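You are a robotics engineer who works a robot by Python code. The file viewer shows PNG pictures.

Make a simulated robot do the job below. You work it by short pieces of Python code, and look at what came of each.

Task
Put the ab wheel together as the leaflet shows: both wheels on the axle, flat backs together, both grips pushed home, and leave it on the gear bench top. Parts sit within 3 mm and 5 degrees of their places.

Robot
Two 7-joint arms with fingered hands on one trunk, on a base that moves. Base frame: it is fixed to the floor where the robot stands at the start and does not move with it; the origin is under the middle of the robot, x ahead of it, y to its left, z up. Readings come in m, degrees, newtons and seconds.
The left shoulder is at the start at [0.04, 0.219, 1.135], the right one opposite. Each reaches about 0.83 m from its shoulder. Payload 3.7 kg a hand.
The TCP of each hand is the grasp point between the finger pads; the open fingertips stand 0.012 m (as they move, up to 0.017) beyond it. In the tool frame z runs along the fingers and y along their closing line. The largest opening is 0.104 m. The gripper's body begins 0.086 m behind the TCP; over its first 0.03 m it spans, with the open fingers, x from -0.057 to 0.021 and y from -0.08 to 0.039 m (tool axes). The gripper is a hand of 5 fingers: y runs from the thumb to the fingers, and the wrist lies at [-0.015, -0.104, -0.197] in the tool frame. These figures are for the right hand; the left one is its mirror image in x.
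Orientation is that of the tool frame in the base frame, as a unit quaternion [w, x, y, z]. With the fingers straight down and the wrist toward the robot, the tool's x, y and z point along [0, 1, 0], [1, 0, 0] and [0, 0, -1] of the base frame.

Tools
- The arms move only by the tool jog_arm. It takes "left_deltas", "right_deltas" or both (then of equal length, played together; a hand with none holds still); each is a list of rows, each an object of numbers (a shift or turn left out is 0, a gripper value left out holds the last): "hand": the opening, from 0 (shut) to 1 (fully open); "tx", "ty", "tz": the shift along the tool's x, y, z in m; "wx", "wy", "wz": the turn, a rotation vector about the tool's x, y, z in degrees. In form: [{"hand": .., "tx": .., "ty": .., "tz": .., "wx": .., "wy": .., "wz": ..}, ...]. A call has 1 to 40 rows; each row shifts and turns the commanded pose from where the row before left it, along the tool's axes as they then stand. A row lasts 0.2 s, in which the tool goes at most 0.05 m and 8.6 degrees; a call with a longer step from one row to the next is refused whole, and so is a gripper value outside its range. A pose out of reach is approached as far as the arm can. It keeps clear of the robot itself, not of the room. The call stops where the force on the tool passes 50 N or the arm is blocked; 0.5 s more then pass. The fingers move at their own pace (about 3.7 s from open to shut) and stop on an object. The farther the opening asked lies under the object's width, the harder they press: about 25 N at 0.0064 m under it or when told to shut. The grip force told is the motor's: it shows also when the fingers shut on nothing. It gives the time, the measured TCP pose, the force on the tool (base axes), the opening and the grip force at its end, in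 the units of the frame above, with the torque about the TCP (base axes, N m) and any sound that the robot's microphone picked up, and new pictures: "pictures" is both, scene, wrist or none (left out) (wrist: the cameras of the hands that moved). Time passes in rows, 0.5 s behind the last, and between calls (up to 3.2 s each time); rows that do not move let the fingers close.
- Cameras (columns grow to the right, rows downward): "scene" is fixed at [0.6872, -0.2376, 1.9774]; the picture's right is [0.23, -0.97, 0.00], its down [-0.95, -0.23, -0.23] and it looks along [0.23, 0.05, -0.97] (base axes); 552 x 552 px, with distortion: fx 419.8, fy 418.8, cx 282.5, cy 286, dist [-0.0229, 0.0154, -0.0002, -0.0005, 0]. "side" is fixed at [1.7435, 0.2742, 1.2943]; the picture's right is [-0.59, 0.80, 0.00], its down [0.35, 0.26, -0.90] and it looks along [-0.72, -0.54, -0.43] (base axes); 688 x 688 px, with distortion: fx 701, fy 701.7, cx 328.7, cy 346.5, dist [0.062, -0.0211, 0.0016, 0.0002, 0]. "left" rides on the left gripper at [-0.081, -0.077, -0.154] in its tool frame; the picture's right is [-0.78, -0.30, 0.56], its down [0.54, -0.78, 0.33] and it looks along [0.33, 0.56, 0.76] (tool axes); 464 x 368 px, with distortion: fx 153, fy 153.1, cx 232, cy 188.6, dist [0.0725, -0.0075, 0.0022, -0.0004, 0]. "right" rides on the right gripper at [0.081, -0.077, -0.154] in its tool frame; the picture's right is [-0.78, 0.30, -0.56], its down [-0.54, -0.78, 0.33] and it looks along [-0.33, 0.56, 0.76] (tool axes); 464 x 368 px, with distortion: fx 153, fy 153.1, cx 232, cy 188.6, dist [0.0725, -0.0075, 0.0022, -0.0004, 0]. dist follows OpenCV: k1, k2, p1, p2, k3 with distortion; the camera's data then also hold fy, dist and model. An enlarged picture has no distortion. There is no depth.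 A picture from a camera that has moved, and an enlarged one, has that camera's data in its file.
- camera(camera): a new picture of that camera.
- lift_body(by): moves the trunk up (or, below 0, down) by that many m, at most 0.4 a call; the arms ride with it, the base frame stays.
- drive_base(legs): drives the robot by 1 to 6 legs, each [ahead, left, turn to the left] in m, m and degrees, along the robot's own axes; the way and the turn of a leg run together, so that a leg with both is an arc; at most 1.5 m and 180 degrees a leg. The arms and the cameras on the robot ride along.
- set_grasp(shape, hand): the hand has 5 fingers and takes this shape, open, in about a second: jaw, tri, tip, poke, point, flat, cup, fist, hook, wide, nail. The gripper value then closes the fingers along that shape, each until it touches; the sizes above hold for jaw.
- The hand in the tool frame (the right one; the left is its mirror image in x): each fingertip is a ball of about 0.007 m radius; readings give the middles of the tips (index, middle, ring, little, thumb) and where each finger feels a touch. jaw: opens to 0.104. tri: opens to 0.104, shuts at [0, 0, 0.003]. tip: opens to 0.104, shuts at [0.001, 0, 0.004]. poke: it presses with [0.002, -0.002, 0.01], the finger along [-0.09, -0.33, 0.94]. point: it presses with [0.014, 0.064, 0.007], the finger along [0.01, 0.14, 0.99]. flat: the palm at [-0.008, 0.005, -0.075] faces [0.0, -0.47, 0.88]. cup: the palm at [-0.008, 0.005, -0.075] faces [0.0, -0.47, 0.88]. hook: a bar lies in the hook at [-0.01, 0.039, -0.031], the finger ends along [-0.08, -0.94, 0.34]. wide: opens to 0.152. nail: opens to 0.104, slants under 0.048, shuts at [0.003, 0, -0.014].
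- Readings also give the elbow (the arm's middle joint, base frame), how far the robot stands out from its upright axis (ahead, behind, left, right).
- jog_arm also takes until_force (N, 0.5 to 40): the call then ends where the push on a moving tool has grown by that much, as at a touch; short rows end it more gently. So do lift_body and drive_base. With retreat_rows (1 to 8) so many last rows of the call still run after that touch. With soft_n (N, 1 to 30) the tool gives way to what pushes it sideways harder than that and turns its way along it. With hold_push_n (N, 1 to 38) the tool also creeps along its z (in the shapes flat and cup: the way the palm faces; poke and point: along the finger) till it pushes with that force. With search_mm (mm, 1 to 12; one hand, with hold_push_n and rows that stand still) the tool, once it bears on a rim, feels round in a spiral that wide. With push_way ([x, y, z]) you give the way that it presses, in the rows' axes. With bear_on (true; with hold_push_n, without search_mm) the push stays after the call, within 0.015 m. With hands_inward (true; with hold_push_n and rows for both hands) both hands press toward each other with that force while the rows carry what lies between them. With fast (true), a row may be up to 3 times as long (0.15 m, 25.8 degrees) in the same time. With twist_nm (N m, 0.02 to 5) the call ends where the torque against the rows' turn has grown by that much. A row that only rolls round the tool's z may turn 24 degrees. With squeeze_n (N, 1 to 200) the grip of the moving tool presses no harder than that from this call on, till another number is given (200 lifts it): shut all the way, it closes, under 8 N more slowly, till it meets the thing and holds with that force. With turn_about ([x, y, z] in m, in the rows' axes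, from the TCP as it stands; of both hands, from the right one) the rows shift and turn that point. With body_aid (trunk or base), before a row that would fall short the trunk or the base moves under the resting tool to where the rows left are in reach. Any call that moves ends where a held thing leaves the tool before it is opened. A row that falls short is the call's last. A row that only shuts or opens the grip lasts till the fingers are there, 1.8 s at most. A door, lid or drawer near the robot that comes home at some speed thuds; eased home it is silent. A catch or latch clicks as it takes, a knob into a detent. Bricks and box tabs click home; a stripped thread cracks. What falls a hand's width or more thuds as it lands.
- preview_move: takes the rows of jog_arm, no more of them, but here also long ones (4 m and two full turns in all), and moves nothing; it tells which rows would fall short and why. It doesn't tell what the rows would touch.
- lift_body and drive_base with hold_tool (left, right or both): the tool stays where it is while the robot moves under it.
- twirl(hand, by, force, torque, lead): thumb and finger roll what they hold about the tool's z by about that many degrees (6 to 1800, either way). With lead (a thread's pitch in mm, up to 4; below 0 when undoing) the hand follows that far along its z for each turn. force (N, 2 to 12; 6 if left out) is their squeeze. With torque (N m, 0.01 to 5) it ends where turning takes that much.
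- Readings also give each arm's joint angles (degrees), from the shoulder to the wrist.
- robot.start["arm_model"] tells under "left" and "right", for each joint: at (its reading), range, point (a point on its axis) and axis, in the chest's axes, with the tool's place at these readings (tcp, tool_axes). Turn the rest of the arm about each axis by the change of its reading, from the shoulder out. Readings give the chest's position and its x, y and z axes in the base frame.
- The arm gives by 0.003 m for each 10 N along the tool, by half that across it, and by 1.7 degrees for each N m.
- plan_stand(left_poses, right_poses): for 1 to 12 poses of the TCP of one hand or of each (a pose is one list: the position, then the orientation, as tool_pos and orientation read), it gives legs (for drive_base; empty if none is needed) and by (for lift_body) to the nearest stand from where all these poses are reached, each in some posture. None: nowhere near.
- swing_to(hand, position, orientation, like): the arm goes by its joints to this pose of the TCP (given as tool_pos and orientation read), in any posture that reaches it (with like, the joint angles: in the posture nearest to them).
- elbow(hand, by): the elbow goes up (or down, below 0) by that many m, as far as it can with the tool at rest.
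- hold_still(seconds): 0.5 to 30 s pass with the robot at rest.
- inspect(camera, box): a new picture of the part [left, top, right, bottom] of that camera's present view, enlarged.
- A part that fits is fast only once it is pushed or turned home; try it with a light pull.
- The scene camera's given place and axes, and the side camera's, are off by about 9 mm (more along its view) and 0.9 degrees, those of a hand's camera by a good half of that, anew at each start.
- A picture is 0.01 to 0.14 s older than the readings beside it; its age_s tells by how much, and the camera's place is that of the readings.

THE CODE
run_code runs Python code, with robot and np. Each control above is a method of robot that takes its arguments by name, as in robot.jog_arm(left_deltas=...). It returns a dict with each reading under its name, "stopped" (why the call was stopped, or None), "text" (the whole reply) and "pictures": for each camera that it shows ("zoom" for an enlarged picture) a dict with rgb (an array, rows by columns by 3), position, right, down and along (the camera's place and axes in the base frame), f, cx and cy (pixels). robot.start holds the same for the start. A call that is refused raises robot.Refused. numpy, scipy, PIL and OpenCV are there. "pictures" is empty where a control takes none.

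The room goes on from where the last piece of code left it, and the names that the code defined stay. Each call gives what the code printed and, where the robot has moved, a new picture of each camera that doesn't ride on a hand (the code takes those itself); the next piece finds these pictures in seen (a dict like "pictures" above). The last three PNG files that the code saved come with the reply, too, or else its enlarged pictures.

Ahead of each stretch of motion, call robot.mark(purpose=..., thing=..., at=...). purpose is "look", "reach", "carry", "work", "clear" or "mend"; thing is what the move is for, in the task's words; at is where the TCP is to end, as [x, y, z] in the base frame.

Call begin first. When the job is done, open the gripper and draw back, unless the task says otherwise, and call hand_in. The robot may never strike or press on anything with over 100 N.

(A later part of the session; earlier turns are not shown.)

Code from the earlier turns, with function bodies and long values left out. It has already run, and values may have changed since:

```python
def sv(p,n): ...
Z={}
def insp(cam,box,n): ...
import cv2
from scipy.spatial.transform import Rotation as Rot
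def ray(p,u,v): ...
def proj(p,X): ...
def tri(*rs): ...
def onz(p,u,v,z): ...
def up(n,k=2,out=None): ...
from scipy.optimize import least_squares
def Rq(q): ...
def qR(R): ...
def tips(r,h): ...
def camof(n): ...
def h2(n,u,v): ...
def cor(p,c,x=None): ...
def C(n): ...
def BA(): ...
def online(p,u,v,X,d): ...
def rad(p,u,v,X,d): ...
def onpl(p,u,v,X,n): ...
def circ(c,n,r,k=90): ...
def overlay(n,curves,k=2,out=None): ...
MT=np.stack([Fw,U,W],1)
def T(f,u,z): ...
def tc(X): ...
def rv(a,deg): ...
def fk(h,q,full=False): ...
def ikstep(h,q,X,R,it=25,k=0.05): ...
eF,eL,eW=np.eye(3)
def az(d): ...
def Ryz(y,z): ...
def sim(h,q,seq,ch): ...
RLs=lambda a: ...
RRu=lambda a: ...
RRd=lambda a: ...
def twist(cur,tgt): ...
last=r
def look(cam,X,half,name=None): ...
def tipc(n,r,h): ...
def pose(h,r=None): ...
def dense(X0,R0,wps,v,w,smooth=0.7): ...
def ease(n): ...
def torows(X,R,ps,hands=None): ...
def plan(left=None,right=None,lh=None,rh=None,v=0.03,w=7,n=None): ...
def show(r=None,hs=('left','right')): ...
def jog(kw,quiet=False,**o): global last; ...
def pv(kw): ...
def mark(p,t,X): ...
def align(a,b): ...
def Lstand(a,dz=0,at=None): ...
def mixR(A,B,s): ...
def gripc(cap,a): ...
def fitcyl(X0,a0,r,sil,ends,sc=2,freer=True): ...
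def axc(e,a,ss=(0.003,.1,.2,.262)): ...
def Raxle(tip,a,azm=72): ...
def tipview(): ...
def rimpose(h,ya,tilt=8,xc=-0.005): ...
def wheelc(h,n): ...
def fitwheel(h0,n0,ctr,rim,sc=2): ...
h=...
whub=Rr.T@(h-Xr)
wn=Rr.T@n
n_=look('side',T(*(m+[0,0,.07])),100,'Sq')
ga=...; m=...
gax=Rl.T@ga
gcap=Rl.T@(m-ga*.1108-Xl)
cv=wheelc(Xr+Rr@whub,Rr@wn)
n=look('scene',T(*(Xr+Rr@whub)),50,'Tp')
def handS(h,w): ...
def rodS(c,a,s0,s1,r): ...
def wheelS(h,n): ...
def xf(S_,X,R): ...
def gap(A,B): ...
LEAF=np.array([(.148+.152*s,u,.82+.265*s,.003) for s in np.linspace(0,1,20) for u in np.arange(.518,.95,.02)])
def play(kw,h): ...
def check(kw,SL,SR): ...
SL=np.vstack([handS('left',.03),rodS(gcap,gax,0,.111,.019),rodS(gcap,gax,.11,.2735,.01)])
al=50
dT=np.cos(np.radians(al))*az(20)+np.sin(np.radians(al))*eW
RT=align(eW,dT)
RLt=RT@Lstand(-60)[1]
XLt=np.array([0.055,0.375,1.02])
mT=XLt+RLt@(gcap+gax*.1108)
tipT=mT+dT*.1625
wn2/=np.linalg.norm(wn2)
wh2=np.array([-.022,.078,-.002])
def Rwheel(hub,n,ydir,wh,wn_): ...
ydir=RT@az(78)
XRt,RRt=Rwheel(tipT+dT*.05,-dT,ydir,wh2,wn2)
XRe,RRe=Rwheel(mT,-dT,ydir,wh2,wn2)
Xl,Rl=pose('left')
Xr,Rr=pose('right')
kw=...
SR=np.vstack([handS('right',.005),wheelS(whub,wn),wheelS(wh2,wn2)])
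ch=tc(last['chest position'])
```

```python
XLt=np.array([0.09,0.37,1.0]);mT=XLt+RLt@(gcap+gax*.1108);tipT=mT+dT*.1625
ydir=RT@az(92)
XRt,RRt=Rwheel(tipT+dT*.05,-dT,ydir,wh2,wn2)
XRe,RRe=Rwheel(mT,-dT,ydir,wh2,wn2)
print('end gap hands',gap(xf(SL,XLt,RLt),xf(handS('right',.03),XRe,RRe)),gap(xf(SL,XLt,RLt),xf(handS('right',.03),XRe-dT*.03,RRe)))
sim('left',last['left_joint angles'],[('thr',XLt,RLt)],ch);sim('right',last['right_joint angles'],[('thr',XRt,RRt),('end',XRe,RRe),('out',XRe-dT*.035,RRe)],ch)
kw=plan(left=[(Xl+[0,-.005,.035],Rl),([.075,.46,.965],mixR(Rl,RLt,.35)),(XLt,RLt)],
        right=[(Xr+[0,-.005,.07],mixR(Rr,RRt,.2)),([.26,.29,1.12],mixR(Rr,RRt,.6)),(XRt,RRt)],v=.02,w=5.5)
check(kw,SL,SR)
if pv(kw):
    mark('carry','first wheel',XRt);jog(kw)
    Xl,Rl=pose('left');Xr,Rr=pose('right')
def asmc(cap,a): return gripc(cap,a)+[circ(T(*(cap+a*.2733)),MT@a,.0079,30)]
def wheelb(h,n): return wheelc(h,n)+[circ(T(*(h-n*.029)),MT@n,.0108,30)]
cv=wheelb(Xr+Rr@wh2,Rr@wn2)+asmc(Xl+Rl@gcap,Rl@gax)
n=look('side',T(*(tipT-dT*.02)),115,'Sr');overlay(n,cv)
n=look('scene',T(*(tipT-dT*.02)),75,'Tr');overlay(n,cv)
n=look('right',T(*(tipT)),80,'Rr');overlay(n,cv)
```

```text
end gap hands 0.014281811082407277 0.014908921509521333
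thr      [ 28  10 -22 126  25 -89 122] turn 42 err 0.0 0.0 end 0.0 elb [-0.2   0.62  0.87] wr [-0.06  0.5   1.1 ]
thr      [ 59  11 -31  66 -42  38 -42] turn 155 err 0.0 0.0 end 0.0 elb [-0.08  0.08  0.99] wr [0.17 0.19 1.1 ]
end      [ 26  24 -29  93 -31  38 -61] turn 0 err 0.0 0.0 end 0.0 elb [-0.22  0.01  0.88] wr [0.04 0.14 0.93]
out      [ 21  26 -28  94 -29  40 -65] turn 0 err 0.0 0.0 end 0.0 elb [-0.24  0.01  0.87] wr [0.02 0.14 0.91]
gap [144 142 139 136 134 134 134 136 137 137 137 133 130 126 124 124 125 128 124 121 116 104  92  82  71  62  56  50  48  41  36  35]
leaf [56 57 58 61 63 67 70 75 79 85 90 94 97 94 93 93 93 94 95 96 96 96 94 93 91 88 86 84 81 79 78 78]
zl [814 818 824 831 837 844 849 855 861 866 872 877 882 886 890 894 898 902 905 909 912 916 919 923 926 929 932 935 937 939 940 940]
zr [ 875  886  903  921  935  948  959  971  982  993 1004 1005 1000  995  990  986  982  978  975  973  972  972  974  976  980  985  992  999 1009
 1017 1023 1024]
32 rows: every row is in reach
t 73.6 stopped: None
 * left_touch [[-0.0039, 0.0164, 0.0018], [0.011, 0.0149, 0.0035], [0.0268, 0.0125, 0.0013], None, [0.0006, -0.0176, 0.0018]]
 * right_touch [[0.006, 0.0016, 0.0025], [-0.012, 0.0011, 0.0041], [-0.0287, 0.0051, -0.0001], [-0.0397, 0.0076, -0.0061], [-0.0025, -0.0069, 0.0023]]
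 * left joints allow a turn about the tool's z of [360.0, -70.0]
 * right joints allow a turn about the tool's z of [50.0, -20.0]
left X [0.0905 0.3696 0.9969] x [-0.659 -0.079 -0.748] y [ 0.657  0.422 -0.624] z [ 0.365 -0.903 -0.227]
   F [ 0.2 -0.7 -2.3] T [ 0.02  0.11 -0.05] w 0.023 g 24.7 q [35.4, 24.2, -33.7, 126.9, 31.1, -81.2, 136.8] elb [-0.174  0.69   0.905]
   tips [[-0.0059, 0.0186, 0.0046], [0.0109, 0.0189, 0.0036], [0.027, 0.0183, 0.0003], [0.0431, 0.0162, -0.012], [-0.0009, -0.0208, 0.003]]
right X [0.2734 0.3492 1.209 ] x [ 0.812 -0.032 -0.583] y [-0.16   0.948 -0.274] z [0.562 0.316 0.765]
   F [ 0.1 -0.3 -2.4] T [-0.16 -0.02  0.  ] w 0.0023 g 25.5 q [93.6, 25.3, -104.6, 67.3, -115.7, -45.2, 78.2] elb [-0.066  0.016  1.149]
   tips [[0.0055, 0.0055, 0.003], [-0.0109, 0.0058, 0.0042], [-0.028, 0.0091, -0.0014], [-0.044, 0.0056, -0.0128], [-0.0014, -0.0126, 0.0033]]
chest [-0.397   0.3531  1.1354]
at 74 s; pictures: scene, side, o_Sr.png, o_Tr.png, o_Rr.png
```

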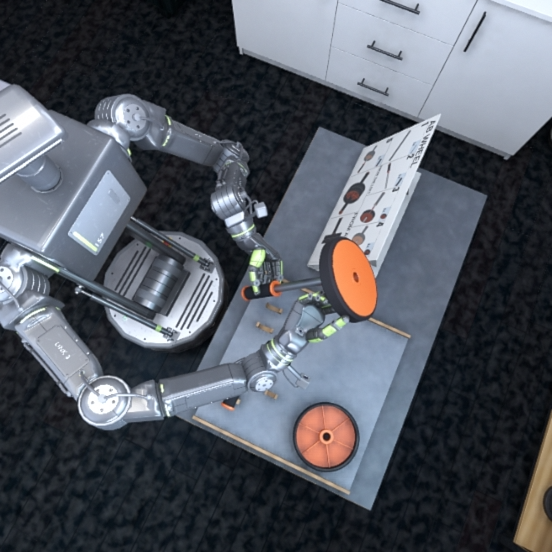

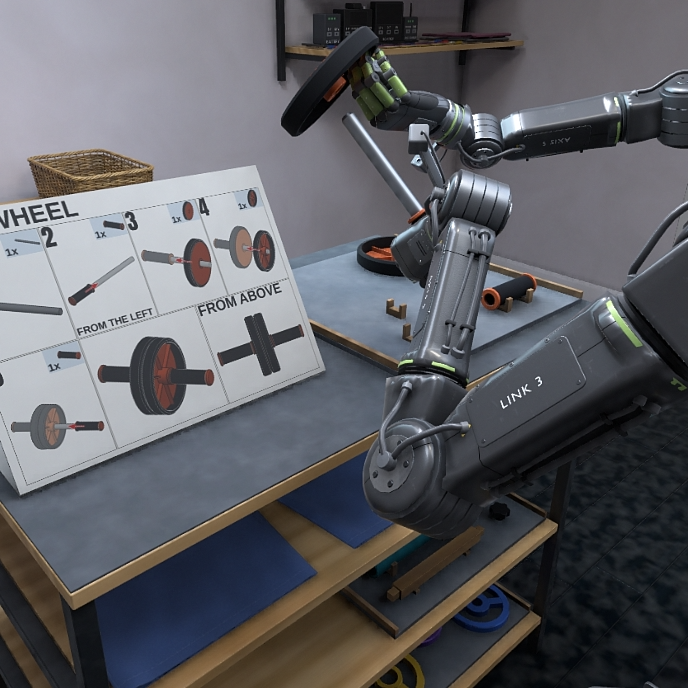

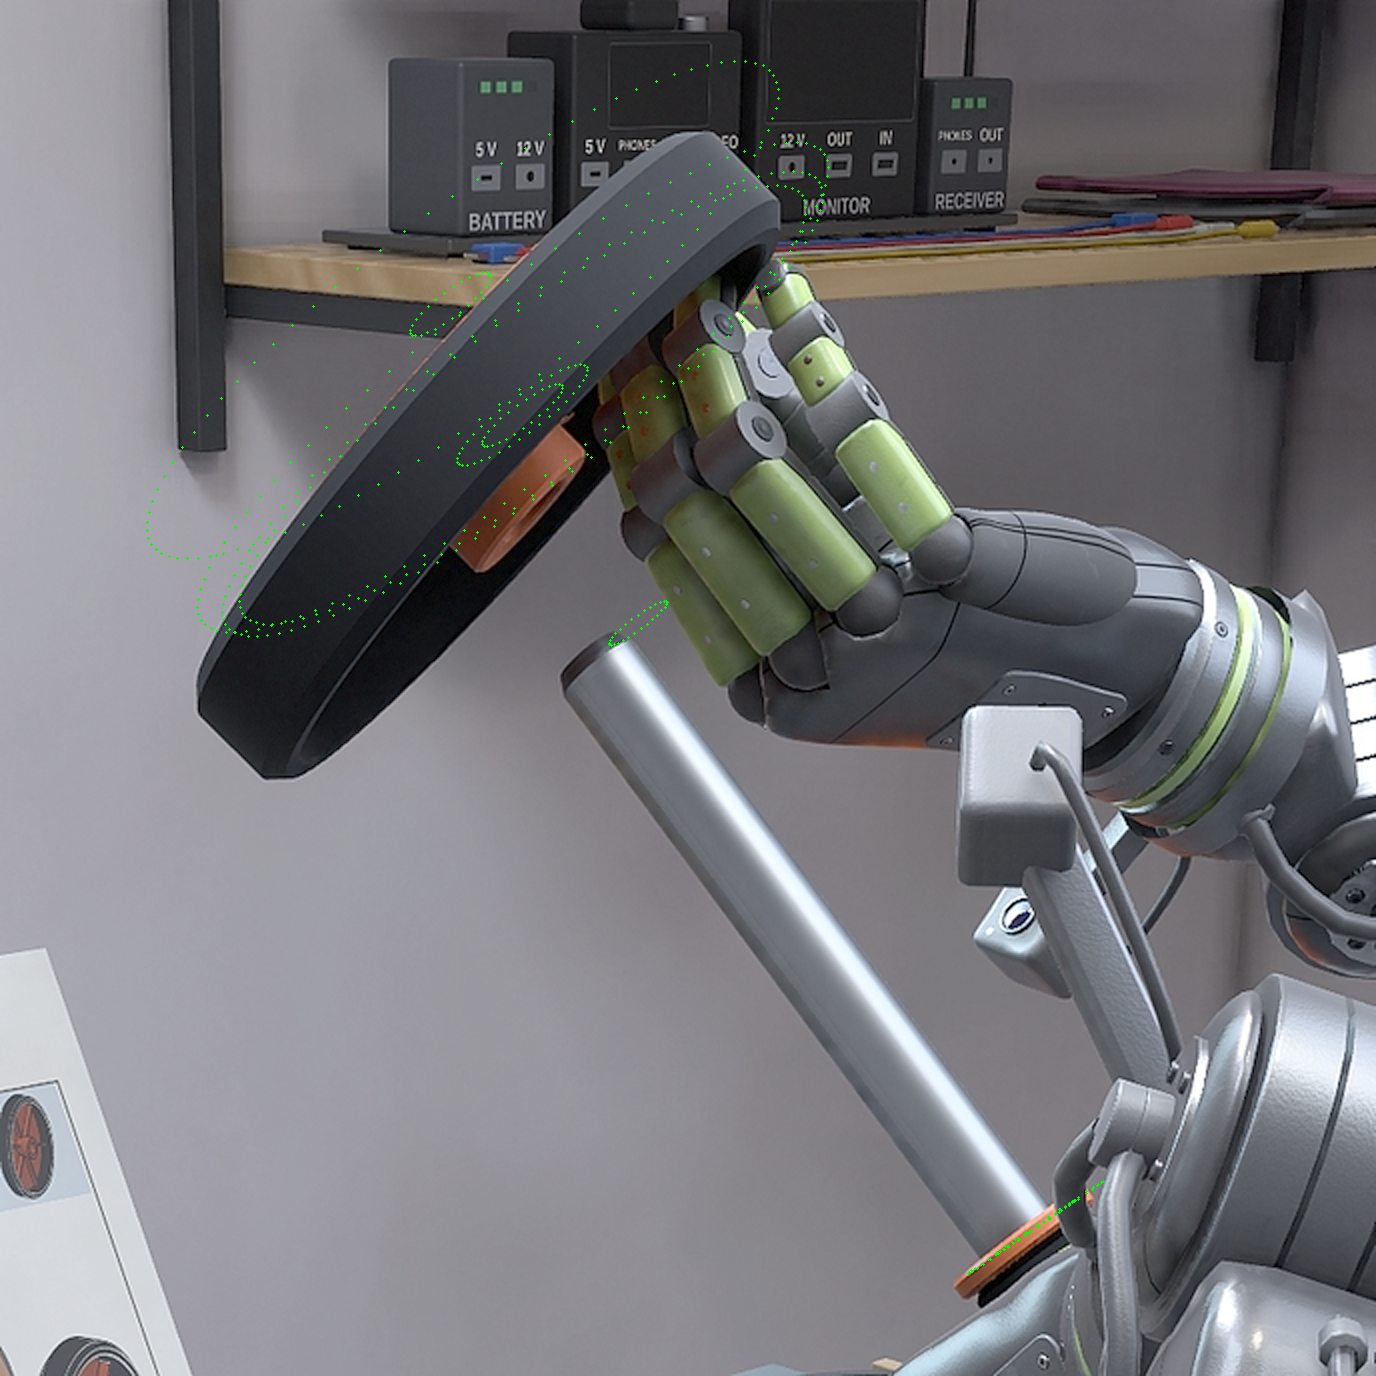

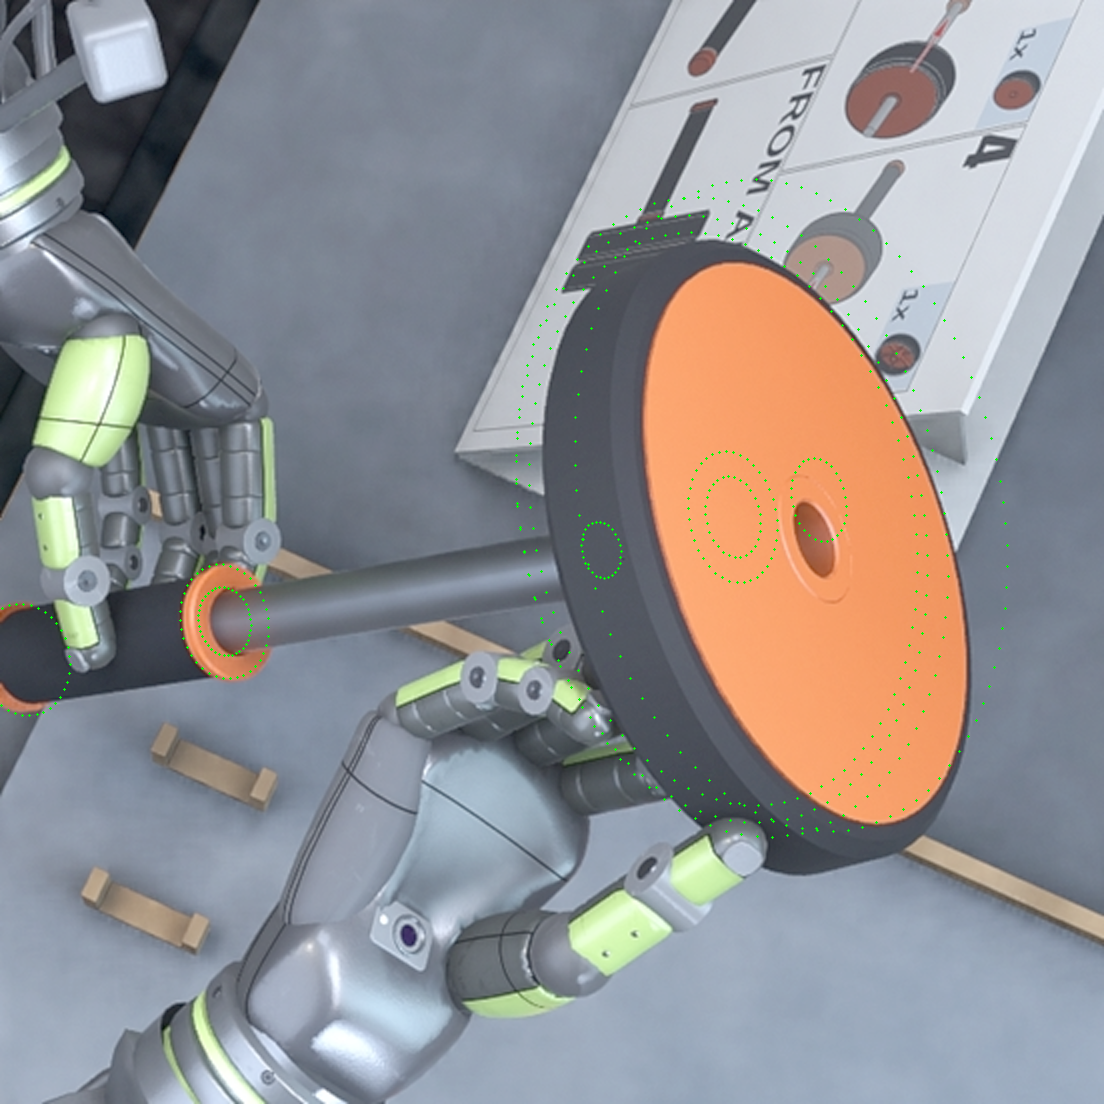

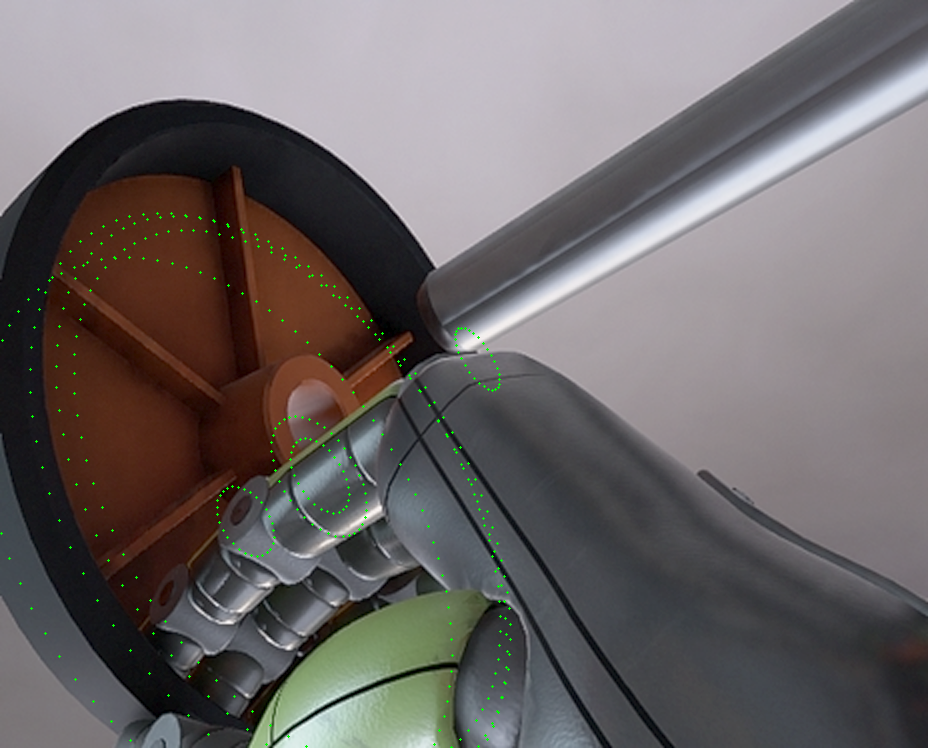

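```python
def orange_contour(n,seed,step=25):
    im=np.asarray(Z[n]['rgb']).astype(float);im=cv2.resize(im,None,fx=2,fy=2,interpolation=cv2.INTER_CUBIC)
    f=im[...,0]-im[...,2];thr=f[seed[1],seed[0]]*.47
    nn,lab=cv2.connectedComponents((f>thr).astype('uint8'));mk=(lab==lab[seed[1],seed[0]]).astype('uint8')
    c=max(cv2.findContours(mk,cv2.RETR_EXTERNAL,cv2.CHAIN_APPROX_NONE)[0],key=len)[:,0]
    return c[::step]
oc=orange_contour('Tr',(750,400),80)
h,wnn=fitwheel(Xr+Rr@wh2,Rr@wn2,[('Sr',531,513,0),('Tr',816,539,.029)],[('Tr',u,v,.0757,.028) for u,v in oc]+[('Sr',197,707,.0845,.0245),('Sr',265,778,.0845,.0045),('Sr',781,205,.0845,.0045),('Sr',715,133,.0845,.0245)])
whub=Rr.T@(h-Xr);wn=Rr.T@wnn;print('wheel in tool',whub,wn)
tp,a=fitcyl(Xl+Rl@(gcap+gax*.2733),Rl@gax,.0099,[('Sr',981,1255),('Sr',1043,1208),('Tr',540,537),('Tr',270,587),('Tr',545,603),('Tr',270,648)],[('Sr',600,671,-.0042),('Tr',230,621,-.1625)])
print('axle in tool',Rl.T@a,Rl.T@(tp-Xl),'hub-tip',h-tp,'angle',np.degrees(np.arccos(-wnn@a)))
cv=wheelb(h,wnn)+asmc(tp-a*.2733,a)+axc(tp,-a,(.0042,.05))
for n in ['Sr','Tr','Rr']: overlay(n,cv)
```

```text
wheel [0.2465 0.416  1.1774] [-0.6183 -0.4085 -0.6714] [-0.1 -0.3  0.4 -0.3 -1.2 -0.5 -0.2  0.1  0.3  0.1 -0.  -0.2 -0.8 -0.6 -0.4 -0.1 -0.1  0.  -0.3 -0.7 -0.3  0.8  0.   0.5]
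wheel in tool [-0.0056  0.0763 -0.0182] [-0.0972 -0.1046 -0.9898]
fit [0.223  0.4181 1.1478] [0.6431 0.2396 0.7273] r 0.0092 res [ 0.1 -1.1  0.2 -0.2  0.4  0.6 -0.6 -0.8  0.8 -0.4  1.7  0.4]
axle in tool [-0.9867  0.07   -0.1464] [-0.204   0.0133 -0.0296] hub-tip [ 0.0235 -0.002   0.0296] angle 10.310002426396027
at 74 s; pictures: o_Sr.png, o_Tr.png, o_Rr.png
```

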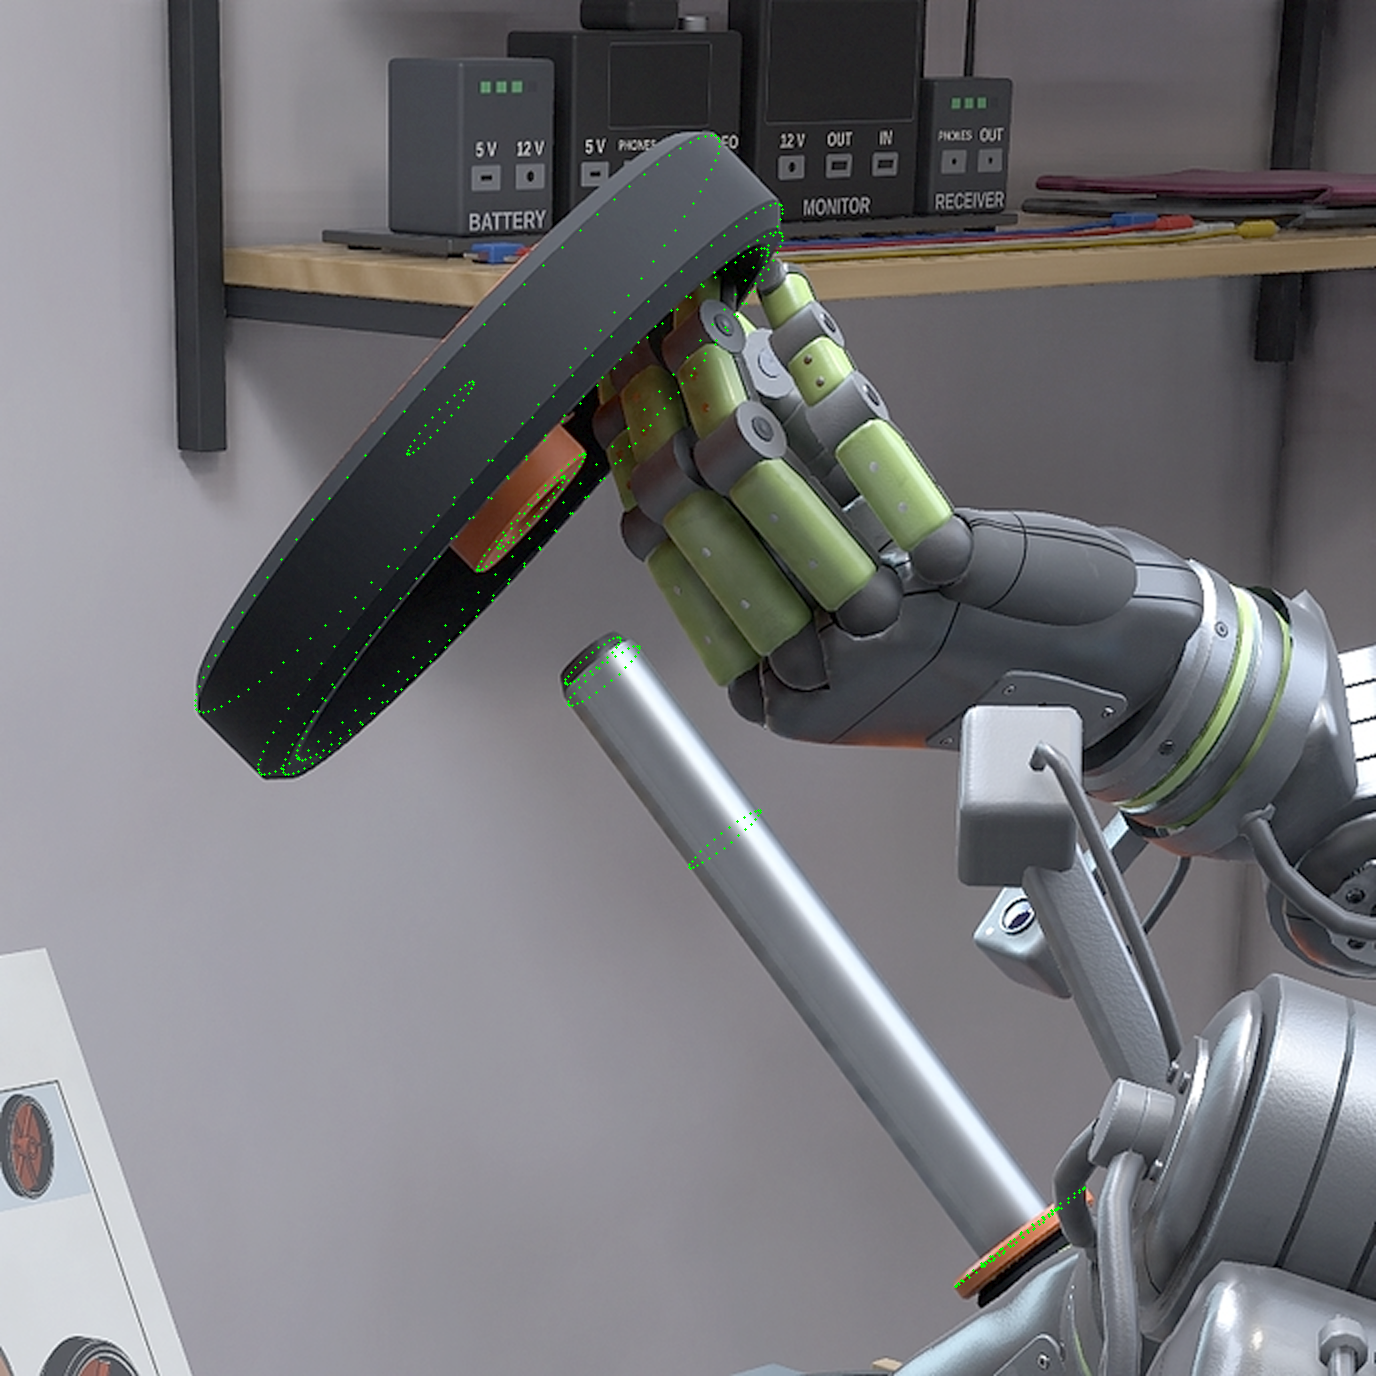

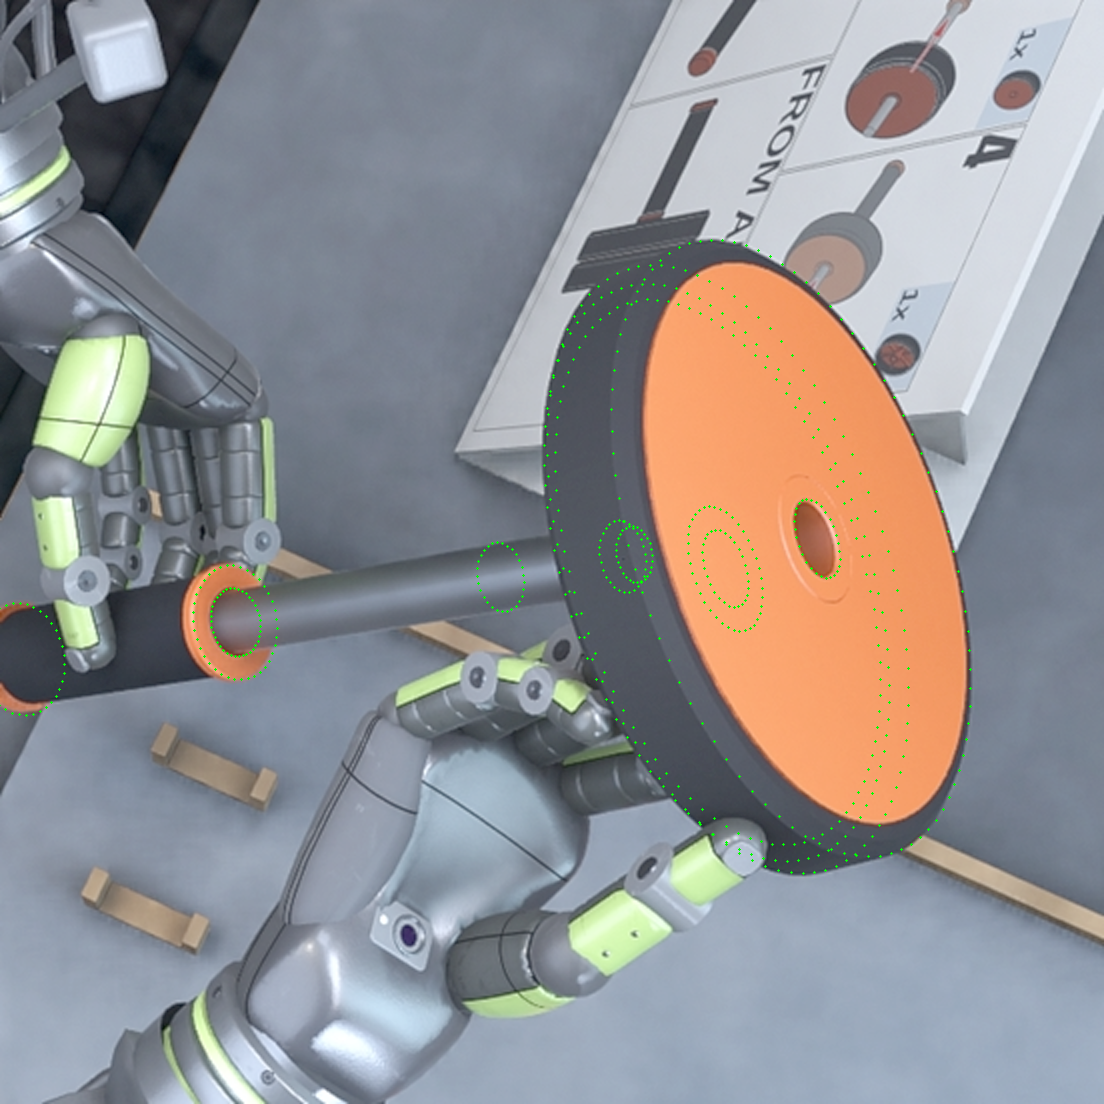

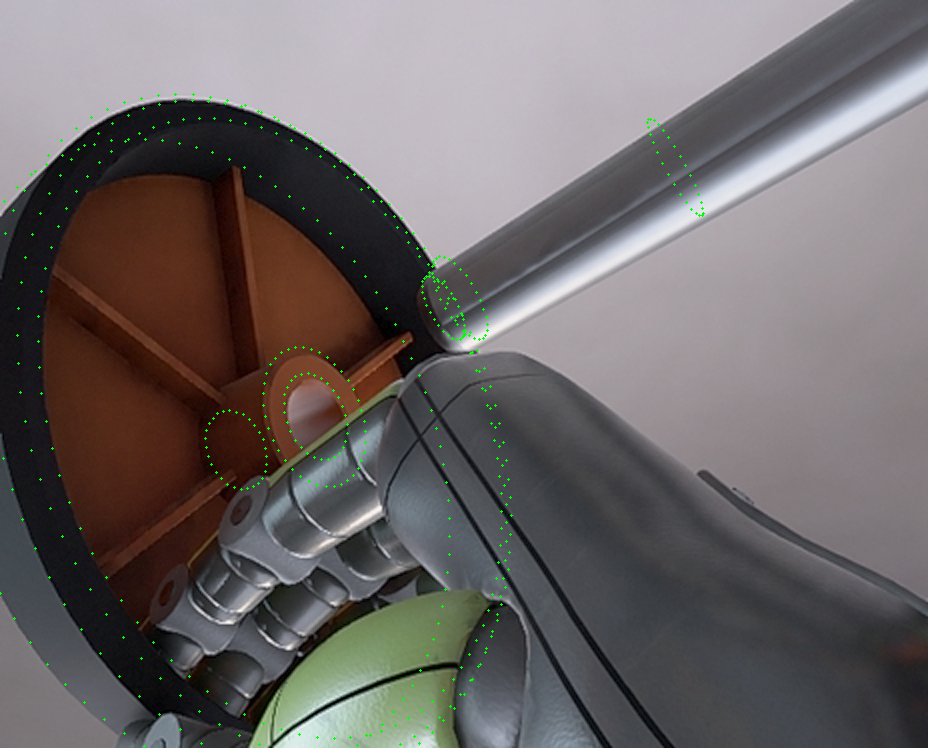

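```python
tp,a=fitcyl(tp,a,.0099,[('Sr',981,1255),('Sr',1043,1208),('Tr',540,537),('Tr',270,587),('Tr',545,603),('Tr',270,648)],[('Sr',600,671,-.0042),('Tr',229,621,-.164),('Rr',450+2,312-6,-.0042)])
gax=Rl.T@a;gcap=Rl.T@(tp-a*.2738-Xl)
SL=np.vstack([handS('left',.03),rodS(gcap,gax,0,.111,.019),rodS(gcap,gax,.11,.2735,.01)])
Rt=align(-wnn,a)@Rr;Xt=tp+a*.009-Rt@whub
print('gap',[round(gap(xf(SL,Xl,Rl),xf(handS('right',w_),Xt-a*s,Rt)),4) for s,w_ in [(0,.005),(.06,.005),(.12,.005),(.172,.005),(.172,.025),(.2,.025)]])
pv(plan(right=[(Xt,Rt),(Xt-a*.2,Rt)]))
jog(plan(right=[(Xt,Rt)],n=8))
Xr,Rr=pose('right');h=Xr+Rr@whub;wnn=Rr@wn
cv=wheelb(h,wnn)+asmc(tp-a*.2738,a)+axc(tp,-a,(.0042,.05))
n=look('side',T(*(tp)),80,'Sr');overlay(n,cv)
n=look('scene',T(*(tp-a*.02)),70,'Tr');overlay(n,cv)
n=look('right',T(*(tp)),40,'Rr');overlay(n,cv)
```

```text
fit [0.2237 0.4178 1.1488] [0.6436 0.2359 0.7281] r 0.0092 res [ 0.1 -1.1  0.4 -0.2  0.1  0.7  0.1  0.   0.5 -0.5  1.7  0.4  1.   0.4 -0.5]
gap [0.0221, 0.0221, 0.0147, 0.0109, 0.0084, 0.007]
12 rows: every row is in reach
t 75.6 stopped: None
 * left_touch [[-0.0049, 0.0149, 0.0017], [0.0109, 0.015, 0.0033], [0.0279, 0.0131, -0.0001], None, [-0.0007, -0.017, 0.0017]]
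 * right_touch [[0.0067, 0.0017, 0.0026], [-0.0117, 0.0018, 0.0042], [-0.028, 0.0038, 0.0], [-0.039, 0.0068, -0.006], [-0.0009, -0.0063, 0.002]]
 * right joints allow a turn about the tool's z of [70.0, -20.0]
right X [0.2487 0.3474 1.1791] x [ 0.816 -0.045 -0.576] y [-0.046  0.989 -0.142] z [0.576 0.142 0.805]
   F [ 0.1 -0.9 -2.1] T [-0.13 -0.01  0.03] w 0.0023 g 24.9 q [82.1, 27.3, -94.6, 77.4, -104.5, -44.1, 55.0] elb [-0.072  0.006  1.094]
   tips [[0.0055, 0.0055, 0.003], [-0.0109, 0.0058, 0.0042], [-0.0267, 0.0082, -0.0019], [-0.0419, 0.0054, -0.0133], [-0.0014, -0.0126, 0.0033]]
chest [-0.397   0.353   1.1354]
at 76 s; pictures: scene, side, o_Sr.png, o_Tr.png, o_Rr.png
```

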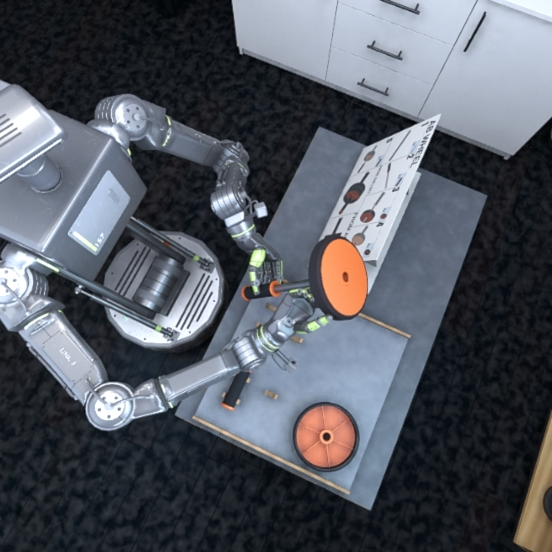

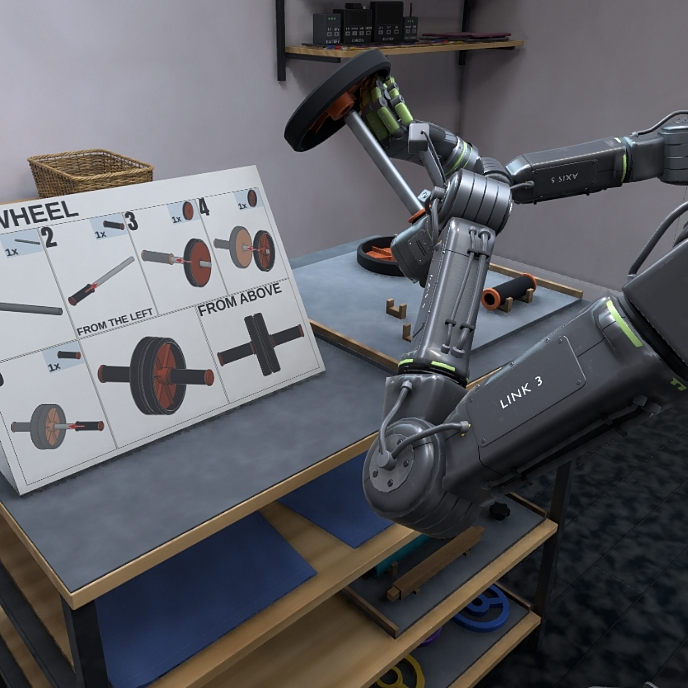

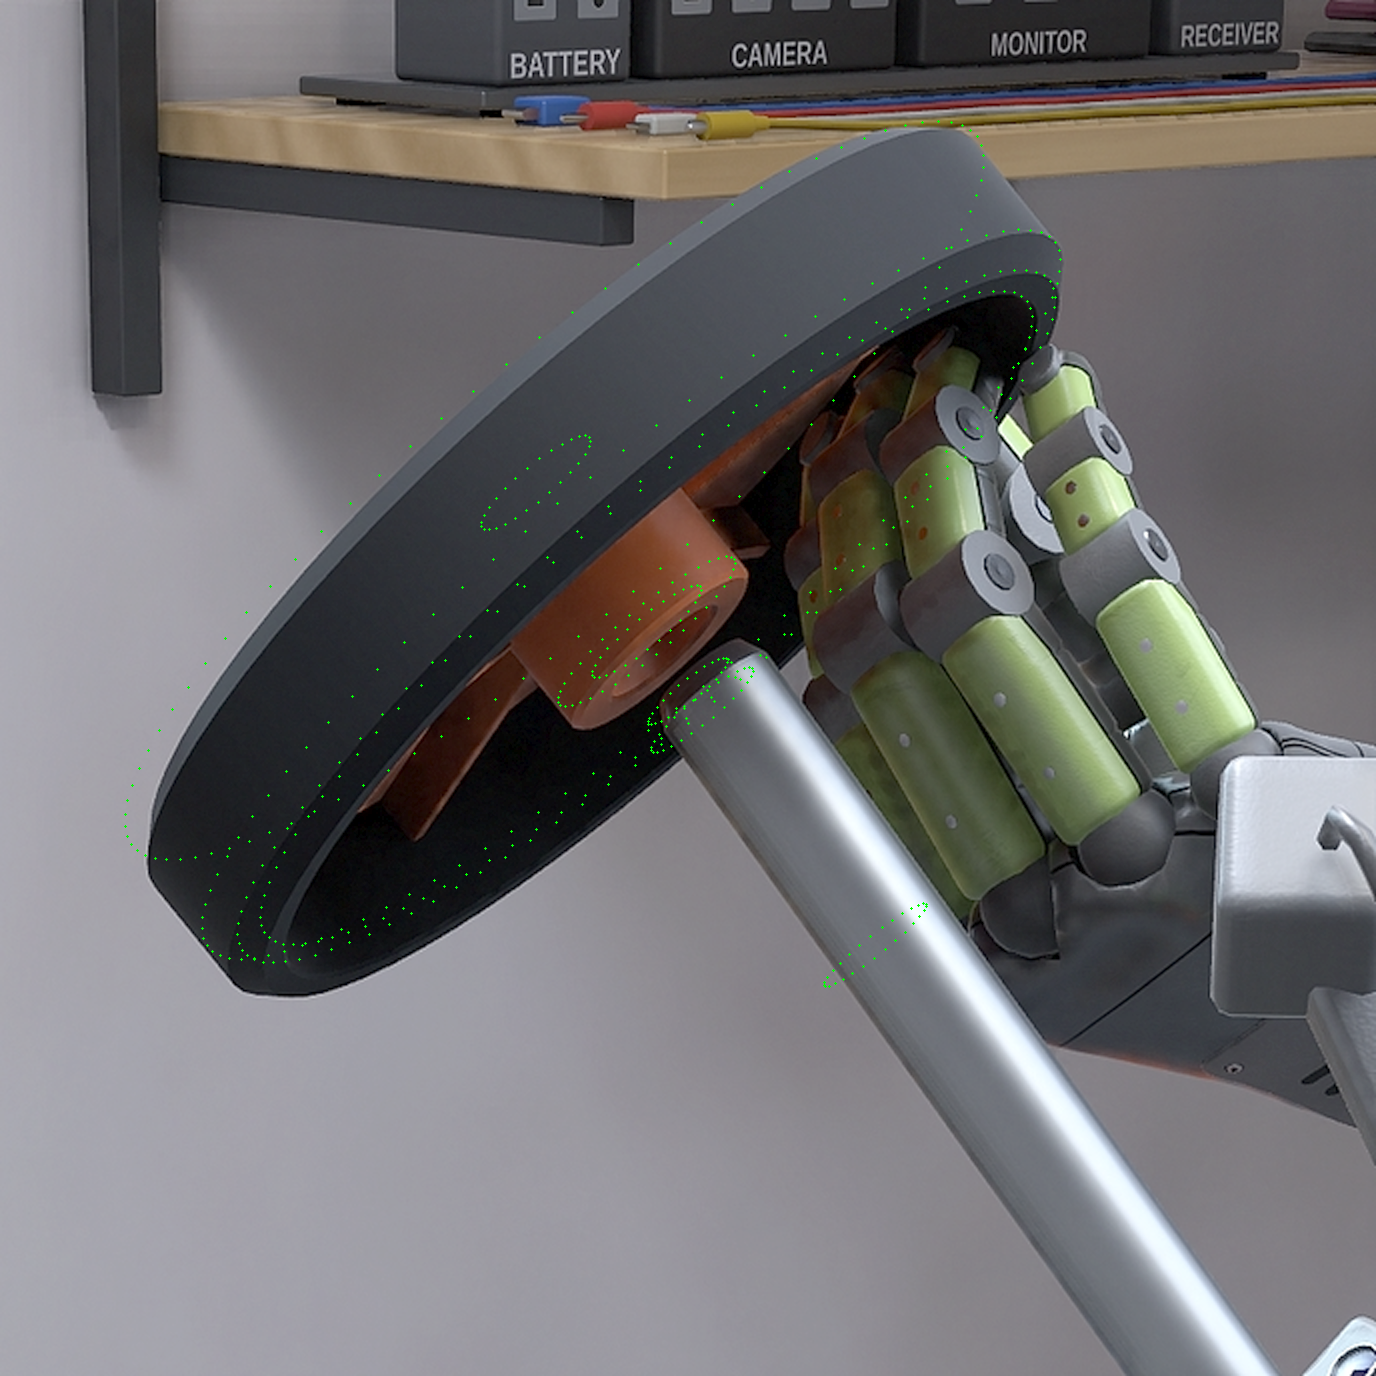

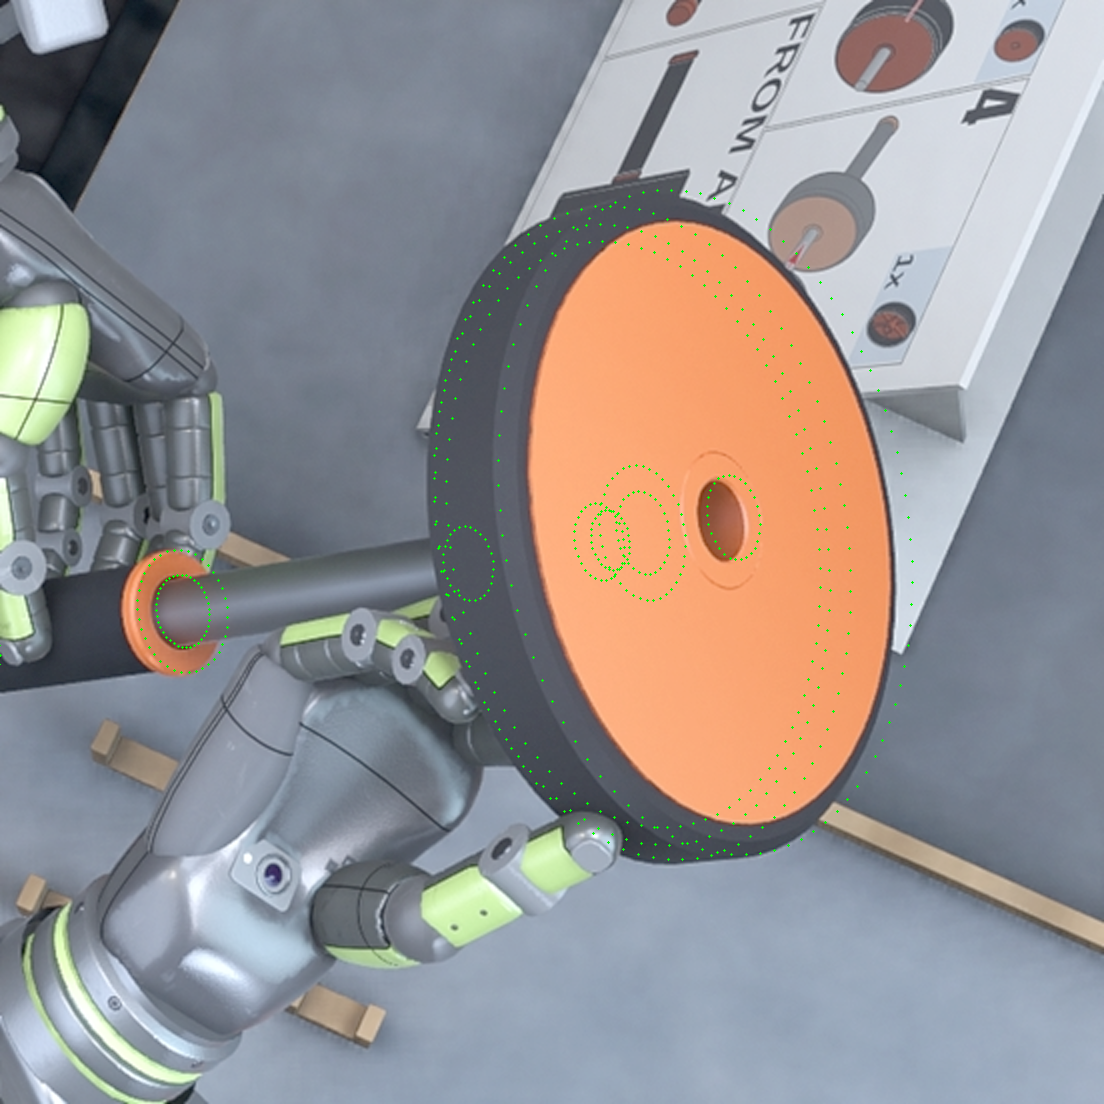

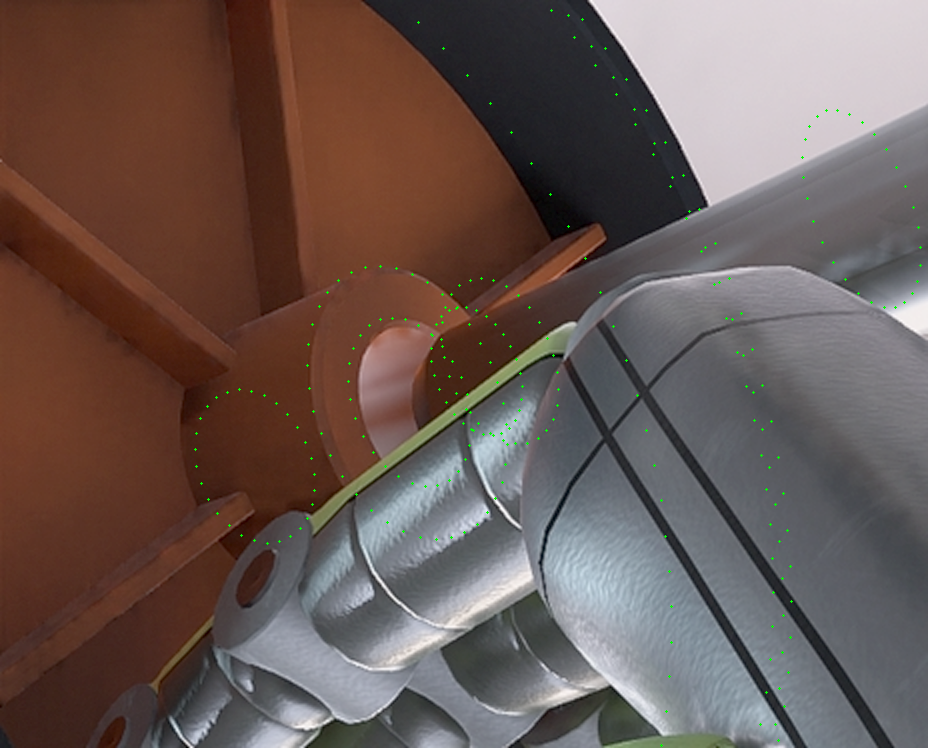

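```python
oc=orange_contour('Tr',(700,350),90)
h,wnn=fitwheel(h,wnn,[('Sr',664,651,0),('Tr',723,520,.029)],[('Tr',u,v,.0754,.028) for u,v in oc]+[('Sr',148,872,.0845,.0245),('Sr',232,984,.0845,.0045),('Sr',1060,252,.0845,.0045),('Sr',975,143,.0845,.0245)])
whub=Rr.T@(h-Xr);wn=Rr.T@wnn;print('wheel in tool',whub,wn)
tp,a=fitcyl(tp,a,.0099,[('Sr',1123,1374),('Sr',1275,1374),('Tr',425,541),('Tr',230,568),('Tr',230,638),('Tr',330,625)],[('Sr',717.5,695.5,-.0042)])
d=h-tp;print('along',d@a,'lateral',d-a*(d@a),'angle',np.degrees(np.arccos(-wnn@a)))
cv=wheelb(h,wnn)+asmc(tp-a*.2738,a)+axc(tp,-a,(.0042,.05))
for n in ['Sr','Tr','Rr']: overlay(n,cv)
```

```text
wheel [0.2281 0.4194 1.1541] [-0.6499 -0.2547 -0.716 ] [-0.9  0.   0.1 -0.2 -1.4 -0.8 -0.2  0.2  0.3  0.1  0.  -0.7 -1.3 -0.7 -0.2  0.2  0.1  0.1 -0.5 -1.   0.   0.7 -0.1 -0. ]
wheel in tool [-0.0056  0.0757 -0.0218] [-0.1065 -0.1209 -0.9869]
fit [0.2244 0.4136 1.1505] [0.6479 0.2085 0.7326] r 0.0098 res [-0.2 -0.2 -0.   0.2  0.2 -0.   0.   0.   0. ]
along 0.006193993593289535 lateral [-0.0004  0.0045 -0.001 ] angle 2.8131012854194064
at 76 s; pictures: o_Sr.png, o_Tr.png, o_Rr.png
```

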